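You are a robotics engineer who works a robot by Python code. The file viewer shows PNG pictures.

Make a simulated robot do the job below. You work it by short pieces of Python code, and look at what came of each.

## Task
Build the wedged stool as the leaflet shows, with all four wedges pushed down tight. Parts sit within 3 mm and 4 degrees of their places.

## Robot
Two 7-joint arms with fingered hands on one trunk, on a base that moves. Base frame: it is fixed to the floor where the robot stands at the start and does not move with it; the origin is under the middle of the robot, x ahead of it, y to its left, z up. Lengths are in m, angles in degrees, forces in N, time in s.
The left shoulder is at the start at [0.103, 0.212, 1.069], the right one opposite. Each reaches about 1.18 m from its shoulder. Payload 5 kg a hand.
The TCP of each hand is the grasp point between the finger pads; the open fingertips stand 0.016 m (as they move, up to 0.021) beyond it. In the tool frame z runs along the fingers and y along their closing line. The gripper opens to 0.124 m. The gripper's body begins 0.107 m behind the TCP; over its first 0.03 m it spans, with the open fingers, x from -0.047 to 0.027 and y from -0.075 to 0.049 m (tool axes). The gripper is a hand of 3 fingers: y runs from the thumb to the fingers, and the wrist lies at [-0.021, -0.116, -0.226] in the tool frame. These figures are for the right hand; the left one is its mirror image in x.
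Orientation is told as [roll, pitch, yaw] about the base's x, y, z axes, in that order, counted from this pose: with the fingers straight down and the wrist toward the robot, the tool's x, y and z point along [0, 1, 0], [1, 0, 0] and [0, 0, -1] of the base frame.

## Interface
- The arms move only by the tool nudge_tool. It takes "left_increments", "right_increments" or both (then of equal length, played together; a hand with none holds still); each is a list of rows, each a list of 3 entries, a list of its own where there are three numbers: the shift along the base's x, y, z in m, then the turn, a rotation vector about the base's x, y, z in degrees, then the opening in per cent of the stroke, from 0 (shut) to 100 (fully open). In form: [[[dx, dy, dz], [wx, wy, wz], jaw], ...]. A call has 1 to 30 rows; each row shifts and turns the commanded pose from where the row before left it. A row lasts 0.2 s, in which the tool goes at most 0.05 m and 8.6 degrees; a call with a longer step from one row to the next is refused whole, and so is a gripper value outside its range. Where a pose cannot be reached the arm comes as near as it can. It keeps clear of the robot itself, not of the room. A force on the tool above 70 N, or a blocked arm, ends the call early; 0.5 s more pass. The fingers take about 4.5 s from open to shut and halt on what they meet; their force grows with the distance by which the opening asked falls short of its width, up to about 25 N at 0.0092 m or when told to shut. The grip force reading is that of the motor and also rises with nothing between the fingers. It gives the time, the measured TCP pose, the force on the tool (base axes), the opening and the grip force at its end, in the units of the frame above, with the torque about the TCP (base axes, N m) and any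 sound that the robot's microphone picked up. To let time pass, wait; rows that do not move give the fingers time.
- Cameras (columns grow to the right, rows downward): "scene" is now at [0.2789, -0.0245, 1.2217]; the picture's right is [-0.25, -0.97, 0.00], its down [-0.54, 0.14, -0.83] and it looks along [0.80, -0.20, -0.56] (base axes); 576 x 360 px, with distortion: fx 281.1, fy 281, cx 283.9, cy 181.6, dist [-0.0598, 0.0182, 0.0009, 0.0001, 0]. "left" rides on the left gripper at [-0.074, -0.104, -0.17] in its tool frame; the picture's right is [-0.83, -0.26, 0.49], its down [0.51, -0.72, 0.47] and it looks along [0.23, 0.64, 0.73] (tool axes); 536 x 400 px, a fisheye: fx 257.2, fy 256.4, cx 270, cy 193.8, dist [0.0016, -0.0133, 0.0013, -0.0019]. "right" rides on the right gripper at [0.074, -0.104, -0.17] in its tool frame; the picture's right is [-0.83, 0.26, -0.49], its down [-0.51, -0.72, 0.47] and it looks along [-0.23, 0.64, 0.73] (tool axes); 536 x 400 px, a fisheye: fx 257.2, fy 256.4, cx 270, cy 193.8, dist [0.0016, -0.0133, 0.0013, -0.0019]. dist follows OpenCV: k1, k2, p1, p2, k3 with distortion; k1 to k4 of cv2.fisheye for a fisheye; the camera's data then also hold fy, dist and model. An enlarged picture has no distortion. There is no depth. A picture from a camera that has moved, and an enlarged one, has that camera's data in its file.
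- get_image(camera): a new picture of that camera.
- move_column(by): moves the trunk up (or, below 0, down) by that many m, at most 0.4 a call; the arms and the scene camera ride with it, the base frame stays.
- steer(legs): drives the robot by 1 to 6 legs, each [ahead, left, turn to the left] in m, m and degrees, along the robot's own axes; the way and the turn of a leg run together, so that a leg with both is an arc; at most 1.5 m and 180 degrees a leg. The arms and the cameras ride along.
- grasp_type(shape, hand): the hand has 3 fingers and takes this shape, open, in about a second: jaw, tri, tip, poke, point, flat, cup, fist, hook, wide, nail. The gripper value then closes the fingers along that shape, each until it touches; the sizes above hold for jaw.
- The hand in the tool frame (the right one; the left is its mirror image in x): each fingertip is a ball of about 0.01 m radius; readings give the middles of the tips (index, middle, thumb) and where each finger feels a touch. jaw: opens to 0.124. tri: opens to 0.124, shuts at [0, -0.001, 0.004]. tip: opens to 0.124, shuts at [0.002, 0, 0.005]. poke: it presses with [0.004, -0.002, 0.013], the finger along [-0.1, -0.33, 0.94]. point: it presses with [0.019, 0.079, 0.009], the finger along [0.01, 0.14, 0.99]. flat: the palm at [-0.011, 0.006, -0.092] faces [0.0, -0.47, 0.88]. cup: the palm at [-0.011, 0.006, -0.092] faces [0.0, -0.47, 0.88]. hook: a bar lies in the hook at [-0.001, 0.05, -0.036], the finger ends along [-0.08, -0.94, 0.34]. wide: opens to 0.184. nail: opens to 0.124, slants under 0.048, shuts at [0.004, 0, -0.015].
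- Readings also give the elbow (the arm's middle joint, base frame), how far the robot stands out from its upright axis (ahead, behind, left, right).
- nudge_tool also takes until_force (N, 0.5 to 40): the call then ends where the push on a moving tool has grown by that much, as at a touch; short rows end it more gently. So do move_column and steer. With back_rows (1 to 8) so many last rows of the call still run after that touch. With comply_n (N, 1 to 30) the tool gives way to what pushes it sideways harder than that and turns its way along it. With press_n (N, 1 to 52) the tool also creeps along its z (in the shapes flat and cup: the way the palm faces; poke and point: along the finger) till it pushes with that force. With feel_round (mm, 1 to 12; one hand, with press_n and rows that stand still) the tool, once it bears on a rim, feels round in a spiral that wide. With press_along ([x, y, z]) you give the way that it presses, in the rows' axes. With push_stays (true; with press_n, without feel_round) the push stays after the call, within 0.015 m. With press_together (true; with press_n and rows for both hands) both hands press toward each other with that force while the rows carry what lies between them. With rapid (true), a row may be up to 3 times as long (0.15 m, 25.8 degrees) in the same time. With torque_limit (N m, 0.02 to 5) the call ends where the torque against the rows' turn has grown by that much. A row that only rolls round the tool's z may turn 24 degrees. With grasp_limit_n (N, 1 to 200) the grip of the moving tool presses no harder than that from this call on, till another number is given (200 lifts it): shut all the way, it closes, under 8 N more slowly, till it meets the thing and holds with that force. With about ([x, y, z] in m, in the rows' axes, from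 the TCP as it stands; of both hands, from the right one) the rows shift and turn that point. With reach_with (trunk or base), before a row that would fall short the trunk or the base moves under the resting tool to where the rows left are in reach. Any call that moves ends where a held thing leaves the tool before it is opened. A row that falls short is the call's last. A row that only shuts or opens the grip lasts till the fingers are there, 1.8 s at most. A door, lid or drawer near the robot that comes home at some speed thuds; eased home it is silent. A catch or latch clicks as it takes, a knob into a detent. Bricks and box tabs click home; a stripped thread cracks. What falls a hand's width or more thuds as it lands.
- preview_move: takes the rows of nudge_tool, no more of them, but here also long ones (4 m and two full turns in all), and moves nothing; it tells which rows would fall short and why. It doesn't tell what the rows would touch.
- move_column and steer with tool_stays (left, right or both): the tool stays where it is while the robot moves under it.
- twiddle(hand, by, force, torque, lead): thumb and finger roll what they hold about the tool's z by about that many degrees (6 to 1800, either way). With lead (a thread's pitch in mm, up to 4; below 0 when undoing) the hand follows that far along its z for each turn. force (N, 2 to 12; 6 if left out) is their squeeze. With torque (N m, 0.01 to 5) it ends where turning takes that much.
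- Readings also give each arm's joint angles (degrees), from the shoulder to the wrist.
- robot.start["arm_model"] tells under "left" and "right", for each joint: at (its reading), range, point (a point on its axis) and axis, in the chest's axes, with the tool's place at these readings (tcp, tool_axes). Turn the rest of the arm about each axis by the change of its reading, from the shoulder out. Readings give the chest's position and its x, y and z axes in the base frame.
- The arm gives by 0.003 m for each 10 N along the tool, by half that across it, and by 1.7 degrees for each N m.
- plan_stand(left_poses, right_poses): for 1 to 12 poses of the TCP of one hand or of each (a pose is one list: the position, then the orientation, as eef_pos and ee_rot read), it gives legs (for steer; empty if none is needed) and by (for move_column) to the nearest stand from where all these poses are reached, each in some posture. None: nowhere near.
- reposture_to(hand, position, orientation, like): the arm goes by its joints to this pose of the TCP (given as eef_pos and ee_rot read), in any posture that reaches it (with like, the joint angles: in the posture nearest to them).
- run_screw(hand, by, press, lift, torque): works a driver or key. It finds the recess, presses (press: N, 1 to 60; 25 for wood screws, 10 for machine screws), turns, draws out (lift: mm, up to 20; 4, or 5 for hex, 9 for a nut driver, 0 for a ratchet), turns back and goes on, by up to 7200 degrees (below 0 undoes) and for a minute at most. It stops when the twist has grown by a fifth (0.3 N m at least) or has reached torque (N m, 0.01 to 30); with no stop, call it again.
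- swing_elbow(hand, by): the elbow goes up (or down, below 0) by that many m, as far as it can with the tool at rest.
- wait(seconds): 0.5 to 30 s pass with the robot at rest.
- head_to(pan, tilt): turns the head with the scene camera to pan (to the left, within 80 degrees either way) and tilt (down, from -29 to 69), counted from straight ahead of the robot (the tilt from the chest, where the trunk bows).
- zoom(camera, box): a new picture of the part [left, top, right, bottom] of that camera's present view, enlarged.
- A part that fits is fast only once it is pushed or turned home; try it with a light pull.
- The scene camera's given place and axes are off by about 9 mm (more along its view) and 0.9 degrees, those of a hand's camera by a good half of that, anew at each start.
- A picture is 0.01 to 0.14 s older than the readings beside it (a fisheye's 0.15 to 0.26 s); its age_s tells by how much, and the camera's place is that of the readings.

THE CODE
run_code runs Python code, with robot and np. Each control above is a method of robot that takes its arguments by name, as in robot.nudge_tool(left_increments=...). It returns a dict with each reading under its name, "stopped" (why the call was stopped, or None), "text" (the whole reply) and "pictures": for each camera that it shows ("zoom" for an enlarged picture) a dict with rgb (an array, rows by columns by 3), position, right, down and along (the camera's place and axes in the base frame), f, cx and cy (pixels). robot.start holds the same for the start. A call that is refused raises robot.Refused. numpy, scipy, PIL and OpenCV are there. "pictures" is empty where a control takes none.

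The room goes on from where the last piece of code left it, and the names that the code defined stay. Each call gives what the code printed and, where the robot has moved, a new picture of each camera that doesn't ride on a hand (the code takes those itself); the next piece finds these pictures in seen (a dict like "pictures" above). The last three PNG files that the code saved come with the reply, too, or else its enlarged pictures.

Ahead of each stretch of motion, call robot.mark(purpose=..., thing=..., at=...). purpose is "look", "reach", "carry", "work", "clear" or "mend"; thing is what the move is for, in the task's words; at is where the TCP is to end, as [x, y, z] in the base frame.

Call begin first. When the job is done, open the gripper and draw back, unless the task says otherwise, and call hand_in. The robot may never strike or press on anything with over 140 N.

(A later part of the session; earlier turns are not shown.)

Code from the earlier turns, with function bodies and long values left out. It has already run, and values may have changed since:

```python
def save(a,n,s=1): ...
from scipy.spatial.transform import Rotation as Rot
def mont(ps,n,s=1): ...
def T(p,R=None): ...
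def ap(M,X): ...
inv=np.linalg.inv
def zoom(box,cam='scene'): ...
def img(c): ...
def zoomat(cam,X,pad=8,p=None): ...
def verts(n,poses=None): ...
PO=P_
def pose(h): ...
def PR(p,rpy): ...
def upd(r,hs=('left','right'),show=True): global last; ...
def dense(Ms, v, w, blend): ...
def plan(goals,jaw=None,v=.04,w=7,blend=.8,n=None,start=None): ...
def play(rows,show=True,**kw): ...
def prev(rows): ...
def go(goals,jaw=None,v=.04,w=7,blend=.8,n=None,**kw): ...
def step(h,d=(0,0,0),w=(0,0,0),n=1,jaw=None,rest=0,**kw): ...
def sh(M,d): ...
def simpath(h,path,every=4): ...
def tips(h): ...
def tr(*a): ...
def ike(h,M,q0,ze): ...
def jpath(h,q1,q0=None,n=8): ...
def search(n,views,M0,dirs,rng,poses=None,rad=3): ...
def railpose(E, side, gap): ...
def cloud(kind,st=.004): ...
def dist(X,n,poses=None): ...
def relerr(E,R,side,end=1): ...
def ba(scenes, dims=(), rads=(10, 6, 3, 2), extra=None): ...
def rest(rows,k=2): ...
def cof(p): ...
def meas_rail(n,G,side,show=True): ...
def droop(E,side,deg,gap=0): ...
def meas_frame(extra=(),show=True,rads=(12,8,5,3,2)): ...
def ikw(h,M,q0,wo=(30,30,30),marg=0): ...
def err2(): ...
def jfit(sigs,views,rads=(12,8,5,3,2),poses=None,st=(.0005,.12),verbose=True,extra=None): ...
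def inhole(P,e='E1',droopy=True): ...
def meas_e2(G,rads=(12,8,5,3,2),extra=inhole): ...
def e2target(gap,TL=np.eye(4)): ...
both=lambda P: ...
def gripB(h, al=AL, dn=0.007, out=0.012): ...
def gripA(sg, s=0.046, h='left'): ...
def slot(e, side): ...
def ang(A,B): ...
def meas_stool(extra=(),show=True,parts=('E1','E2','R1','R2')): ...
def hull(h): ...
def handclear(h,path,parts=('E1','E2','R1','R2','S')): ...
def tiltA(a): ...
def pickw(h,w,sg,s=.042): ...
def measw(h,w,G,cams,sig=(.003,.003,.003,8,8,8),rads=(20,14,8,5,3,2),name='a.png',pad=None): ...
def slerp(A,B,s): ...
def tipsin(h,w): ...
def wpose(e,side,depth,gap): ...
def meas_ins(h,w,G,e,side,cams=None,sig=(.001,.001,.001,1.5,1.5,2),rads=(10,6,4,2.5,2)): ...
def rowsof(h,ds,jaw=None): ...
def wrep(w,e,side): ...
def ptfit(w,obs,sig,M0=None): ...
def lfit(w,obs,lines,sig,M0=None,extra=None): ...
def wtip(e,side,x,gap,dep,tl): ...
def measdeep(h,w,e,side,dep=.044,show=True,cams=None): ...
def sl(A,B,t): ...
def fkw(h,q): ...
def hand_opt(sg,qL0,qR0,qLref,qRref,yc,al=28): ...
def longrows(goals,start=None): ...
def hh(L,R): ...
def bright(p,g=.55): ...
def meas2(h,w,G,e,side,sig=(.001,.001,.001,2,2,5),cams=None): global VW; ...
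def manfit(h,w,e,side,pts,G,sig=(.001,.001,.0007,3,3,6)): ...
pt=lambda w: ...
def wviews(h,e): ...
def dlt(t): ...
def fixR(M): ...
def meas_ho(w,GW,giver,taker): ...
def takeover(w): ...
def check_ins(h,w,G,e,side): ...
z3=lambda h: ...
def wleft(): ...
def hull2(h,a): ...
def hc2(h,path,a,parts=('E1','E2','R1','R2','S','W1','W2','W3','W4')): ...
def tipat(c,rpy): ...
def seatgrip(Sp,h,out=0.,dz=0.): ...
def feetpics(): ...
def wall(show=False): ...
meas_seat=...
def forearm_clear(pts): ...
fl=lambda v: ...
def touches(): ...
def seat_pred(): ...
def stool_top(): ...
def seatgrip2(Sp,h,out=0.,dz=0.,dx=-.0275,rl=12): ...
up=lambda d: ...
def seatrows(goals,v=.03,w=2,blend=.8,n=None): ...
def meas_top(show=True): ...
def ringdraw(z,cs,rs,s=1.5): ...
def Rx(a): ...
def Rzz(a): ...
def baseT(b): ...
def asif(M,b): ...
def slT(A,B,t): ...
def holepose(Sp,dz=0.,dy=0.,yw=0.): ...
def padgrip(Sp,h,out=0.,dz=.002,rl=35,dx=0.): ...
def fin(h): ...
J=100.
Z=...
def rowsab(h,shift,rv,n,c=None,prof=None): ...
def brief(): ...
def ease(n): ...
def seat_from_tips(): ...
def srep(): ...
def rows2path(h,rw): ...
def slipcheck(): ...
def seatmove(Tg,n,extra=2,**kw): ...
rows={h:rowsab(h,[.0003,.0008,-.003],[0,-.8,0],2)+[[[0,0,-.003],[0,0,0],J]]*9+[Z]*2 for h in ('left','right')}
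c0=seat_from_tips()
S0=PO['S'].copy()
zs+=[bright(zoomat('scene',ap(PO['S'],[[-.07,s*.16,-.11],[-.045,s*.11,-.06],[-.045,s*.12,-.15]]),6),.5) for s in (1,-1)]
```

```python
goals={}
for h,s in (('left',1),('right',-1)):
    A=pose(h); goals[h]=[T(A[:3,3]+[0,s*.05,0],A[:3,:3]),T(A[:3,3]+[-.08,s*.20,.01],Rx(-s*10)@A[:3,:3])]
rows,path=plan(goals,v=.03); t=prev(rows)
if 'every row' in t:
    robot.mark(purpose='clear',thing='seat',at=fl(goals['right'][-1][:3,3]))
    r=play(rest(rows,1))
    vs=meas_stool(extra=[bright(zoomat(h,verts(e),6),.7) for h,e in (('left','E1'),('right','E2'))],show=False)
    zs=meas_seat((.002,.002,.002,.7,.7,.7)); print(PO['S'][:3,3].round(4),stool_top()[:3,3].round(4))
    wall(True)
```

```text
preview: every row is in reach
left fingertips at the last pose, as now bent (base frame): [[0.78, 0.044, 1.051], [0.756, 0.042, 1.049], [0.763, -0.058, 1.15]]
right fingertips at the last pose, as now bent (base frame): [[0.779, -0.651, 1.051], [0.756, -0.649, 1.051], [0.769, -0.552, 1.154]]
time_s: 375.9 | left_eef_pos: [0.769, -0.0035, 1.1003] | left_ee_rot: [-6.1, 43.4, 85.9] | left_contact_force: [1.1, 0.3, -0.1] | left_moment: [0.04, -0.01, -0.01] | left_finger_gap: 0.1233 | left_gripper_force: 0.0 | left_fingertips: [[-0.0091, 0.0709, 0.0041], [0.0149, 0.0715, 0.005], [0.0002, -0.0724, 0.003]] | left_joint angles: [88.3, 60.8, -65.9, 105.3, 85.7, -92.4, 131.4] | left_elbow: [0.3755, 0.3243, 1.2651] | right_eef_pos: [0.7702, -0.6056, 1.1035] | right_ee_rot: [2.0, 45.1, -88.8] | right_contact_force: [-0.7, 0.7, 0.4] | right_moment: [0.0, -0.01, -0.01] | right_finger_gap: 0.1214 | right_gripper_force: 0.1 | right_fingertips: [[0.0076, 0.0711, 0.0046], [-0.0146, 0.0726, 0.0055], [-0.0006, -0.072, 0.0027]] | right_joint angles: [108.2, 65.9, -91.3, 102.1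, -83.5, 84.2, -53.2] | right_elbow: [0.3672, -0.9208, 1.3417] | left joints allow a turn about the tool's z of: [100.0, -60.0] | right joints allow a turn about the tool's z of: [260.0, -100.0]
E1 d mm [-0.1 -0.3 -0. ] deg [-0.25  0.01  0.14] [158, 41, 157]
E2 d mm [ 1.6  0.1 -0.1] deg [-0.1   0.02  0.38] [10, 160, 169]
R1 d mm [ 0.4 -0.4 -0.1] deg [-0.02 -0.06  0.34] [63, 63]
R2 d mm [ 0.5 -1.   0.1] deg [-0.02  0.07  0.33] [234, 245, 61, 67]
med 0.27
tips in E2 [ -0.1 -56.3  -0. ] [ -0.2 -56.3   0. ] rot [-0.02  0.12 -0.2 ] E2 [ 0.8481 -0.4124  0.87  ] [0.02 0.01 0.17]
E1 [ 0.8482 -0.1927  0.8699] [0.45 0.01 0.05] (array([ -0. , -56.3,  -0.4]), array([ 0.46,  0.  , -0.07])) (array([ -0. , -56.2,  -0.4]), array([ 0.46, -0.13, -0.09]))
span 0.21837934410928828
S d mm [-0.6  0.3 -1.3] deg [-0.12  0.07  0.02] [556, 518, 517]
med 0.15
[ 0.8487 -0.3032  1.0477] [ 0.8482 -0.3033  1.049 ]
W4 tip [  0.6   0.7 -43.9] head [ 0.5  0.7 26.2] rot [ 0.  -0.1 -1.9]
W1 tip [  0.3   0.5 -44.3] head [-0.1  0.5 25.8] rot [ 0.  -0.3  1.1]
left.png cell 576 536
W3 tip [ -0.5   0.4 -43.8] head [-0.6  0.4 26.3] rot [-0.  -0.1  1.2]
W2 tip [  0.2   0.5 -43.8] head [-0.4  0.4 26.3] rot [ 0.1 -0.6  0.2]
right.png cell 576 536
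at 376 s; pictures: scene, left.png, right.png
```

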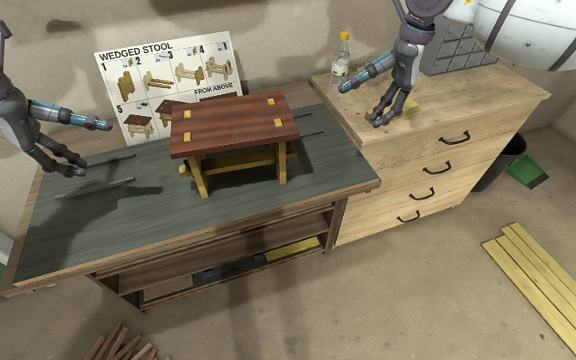

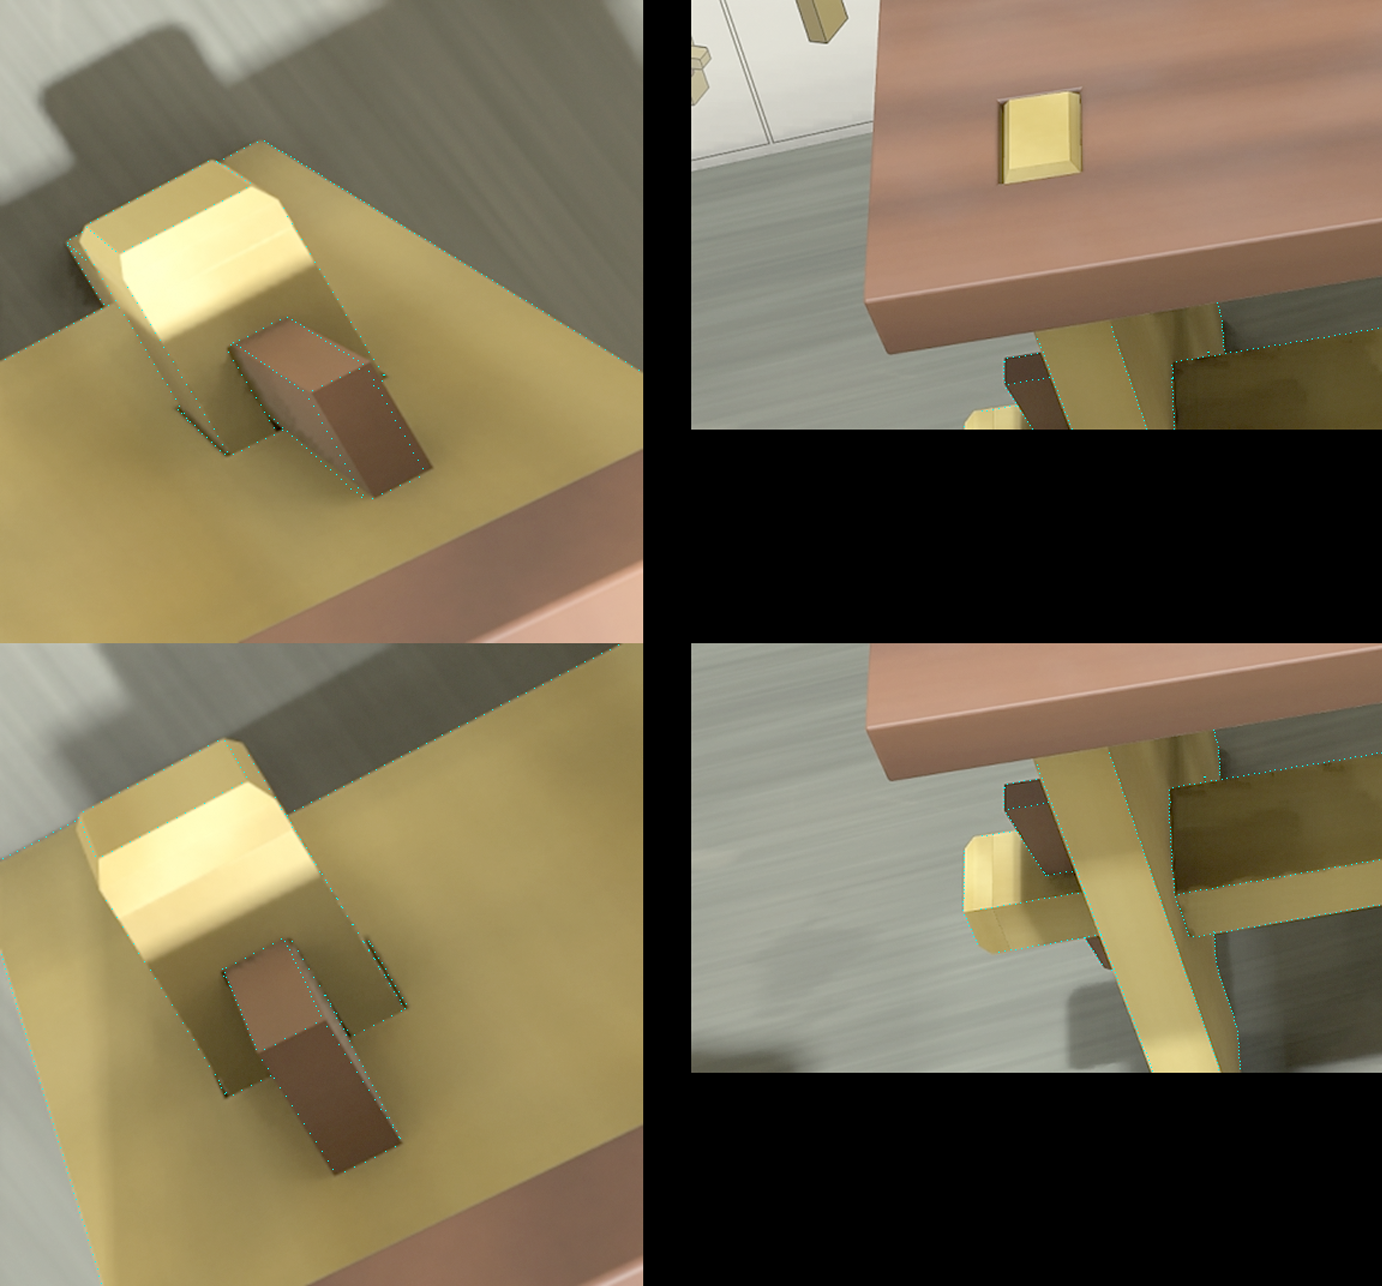

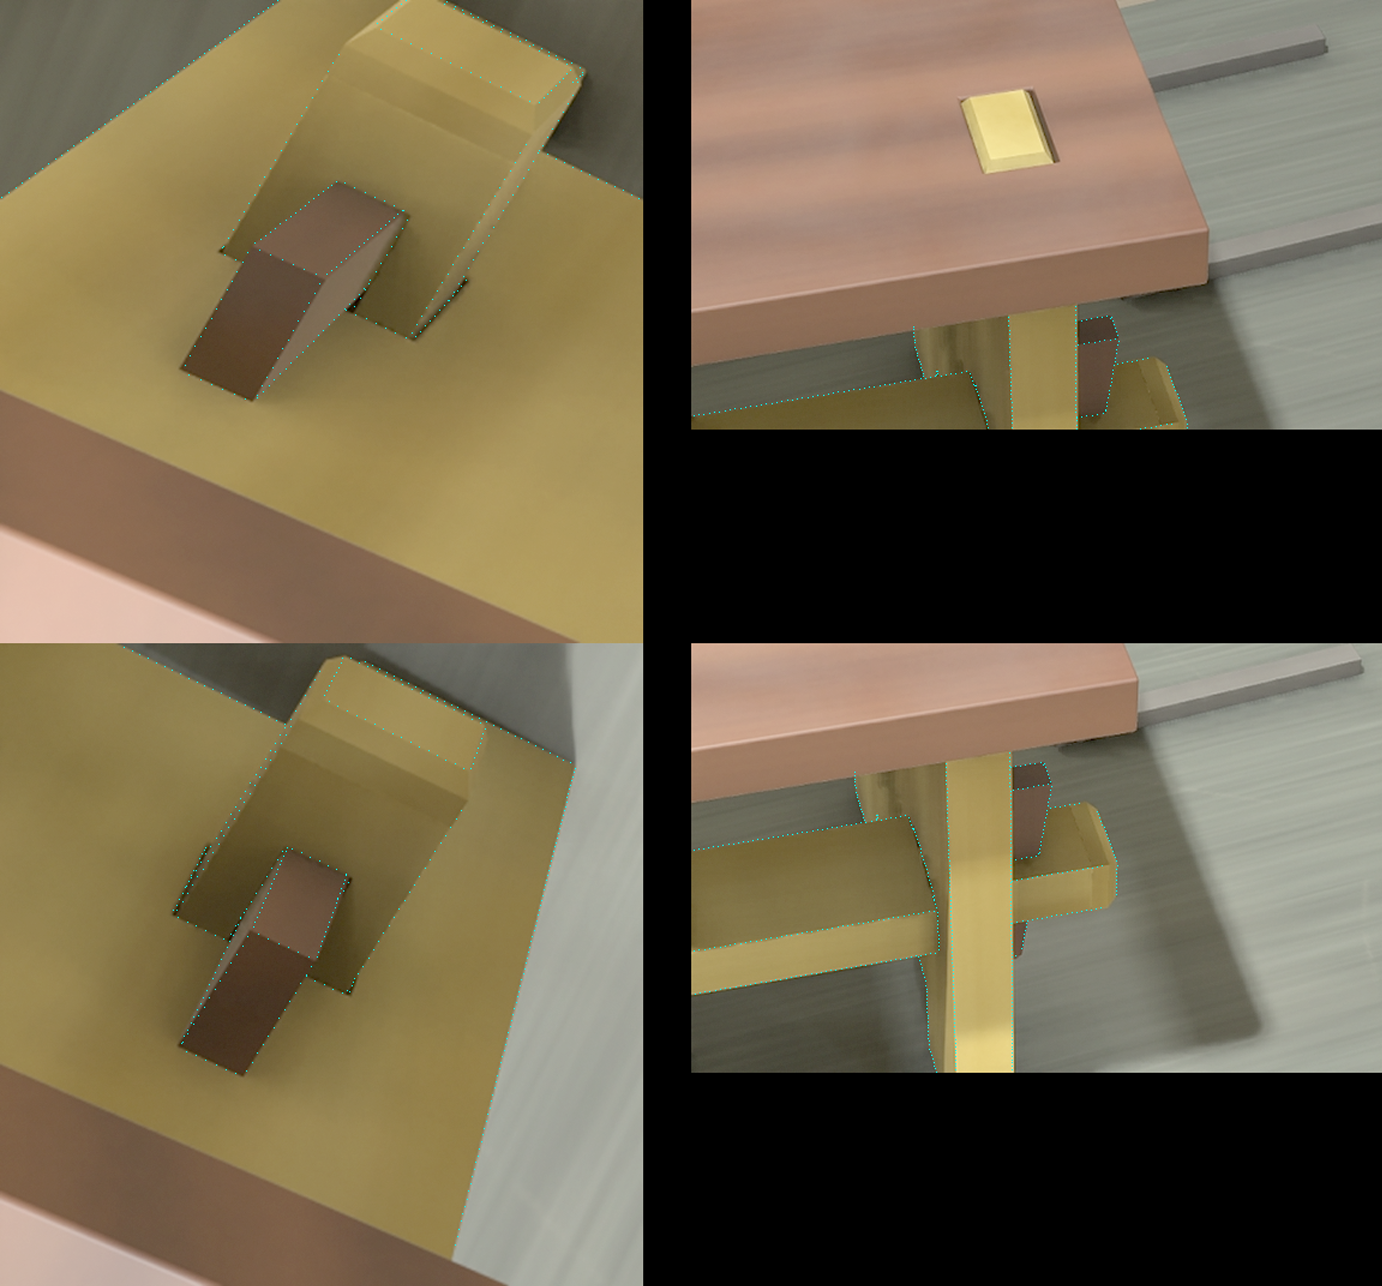

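```python
z1=zoom([90,10,340,210],'scene'); z2=zoom([300,0,560,170],'scene')
pl=img('left'); pr=img('right')
mont([z1,z2,pl,pr],'a.png',1.5)
save(robot.start['pictures']['scene']['rgb'],'b.png',2)
print('seat vs frame',(ap(inv(stool_top()),PO['S'][:3,3])*1000).round(1),Rot.from_matrix(stool_top()[:3,:3].T@PO['S'][:3,:3]).as_rotvec(degrees=True).round(2))
```

```text
a.png cell 576 400
seat vs frame [ 0.8  0.1 -1.2] [0.03 0.08 0.22]
at 376 s; pictures: a.png, b.png
```

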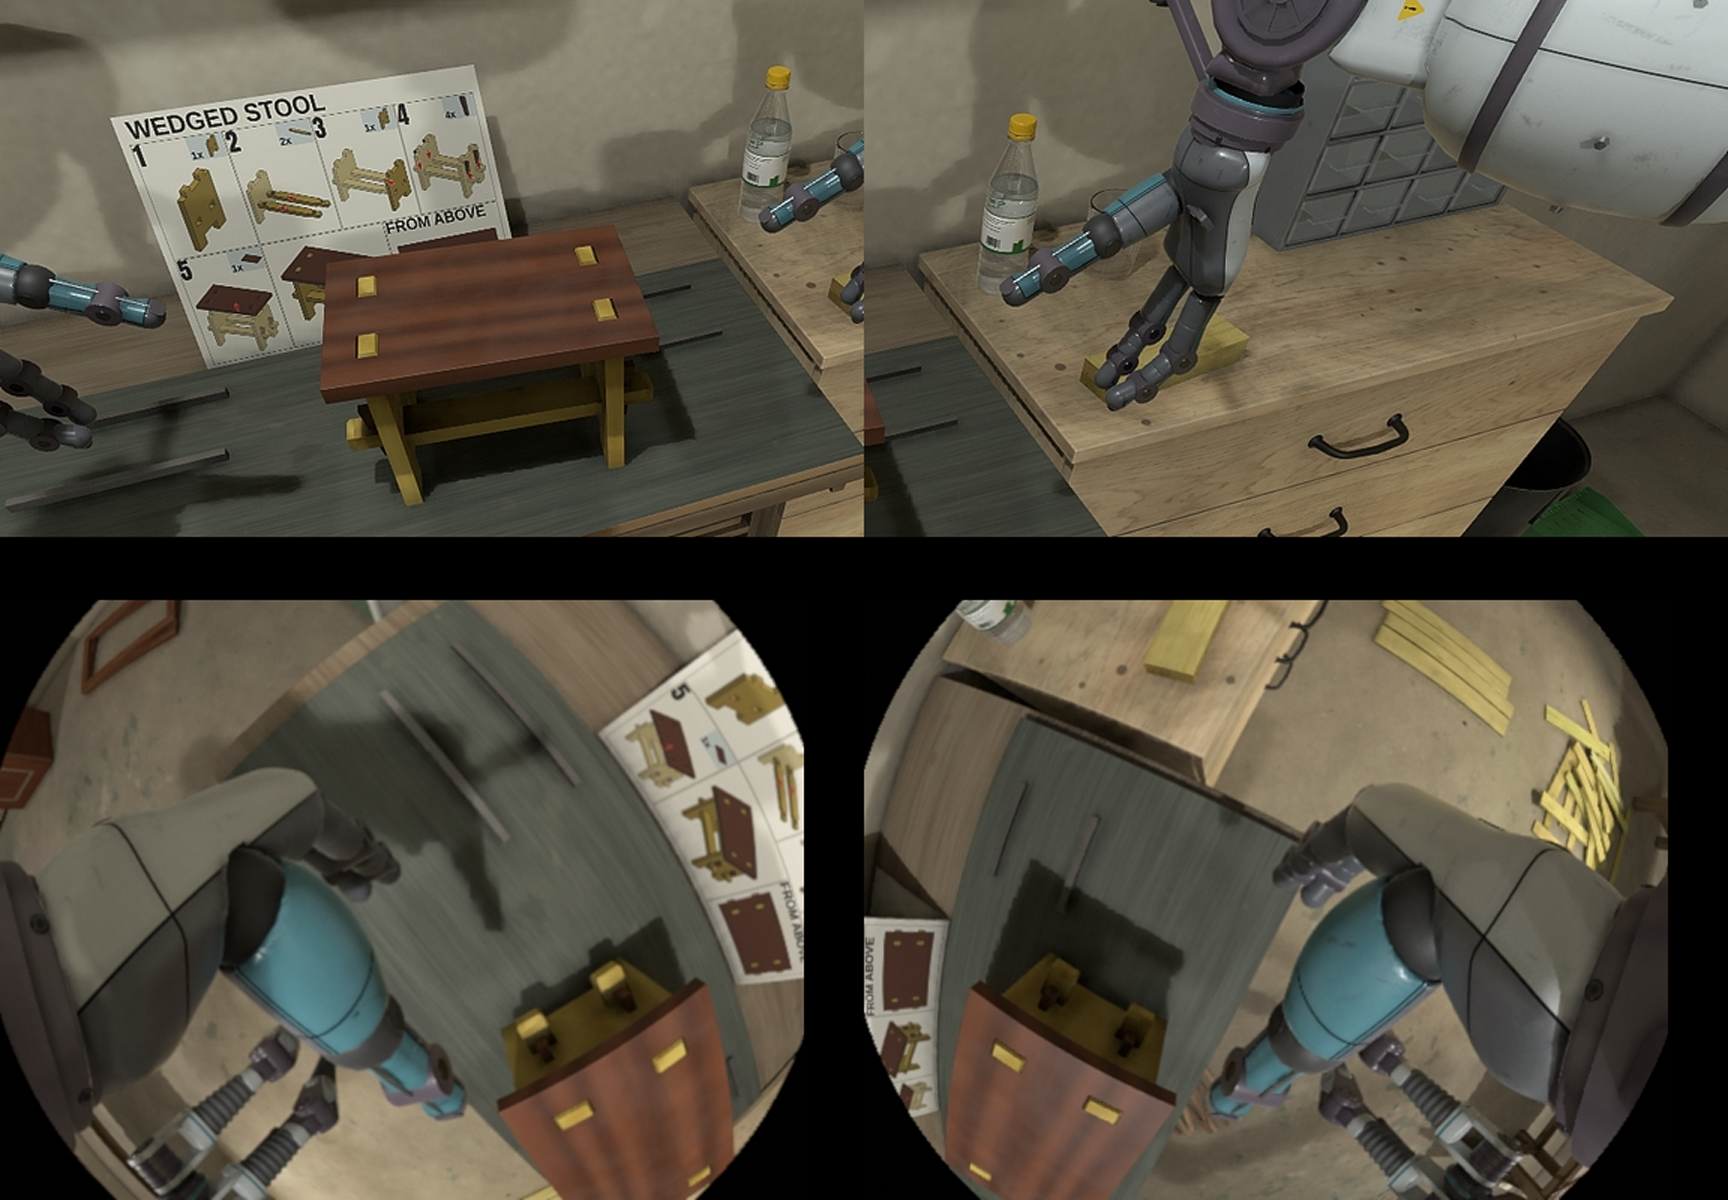

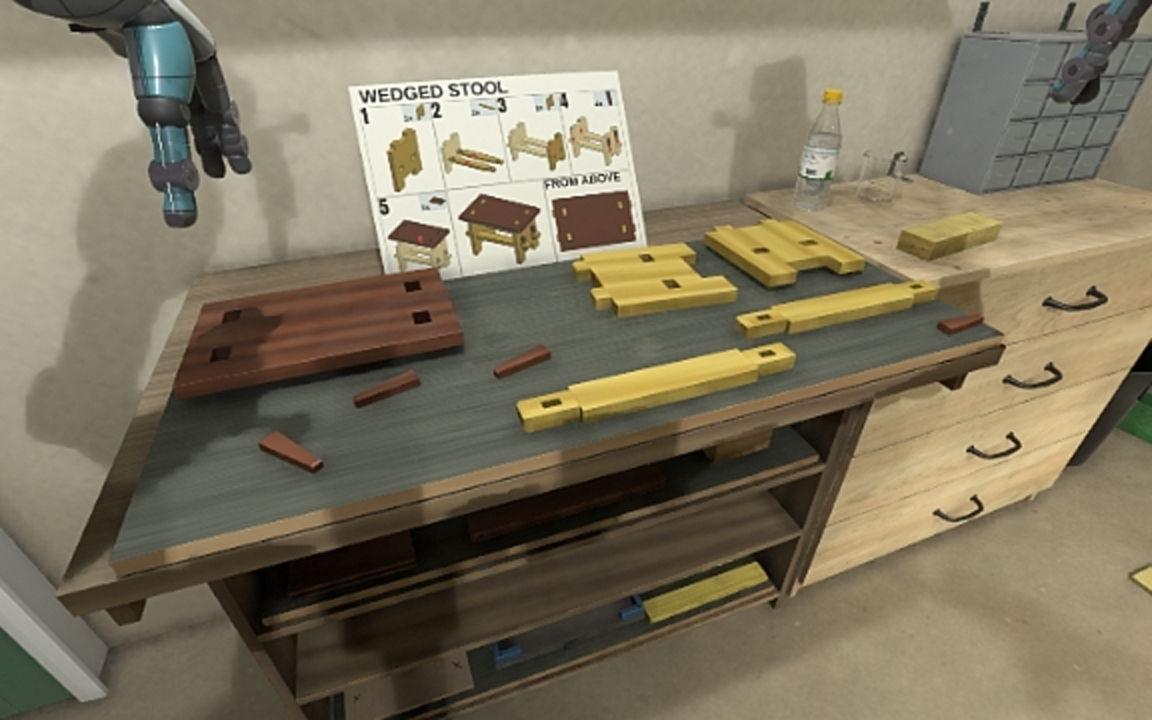

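Request:
hand_in()

```text
Handed in.
```

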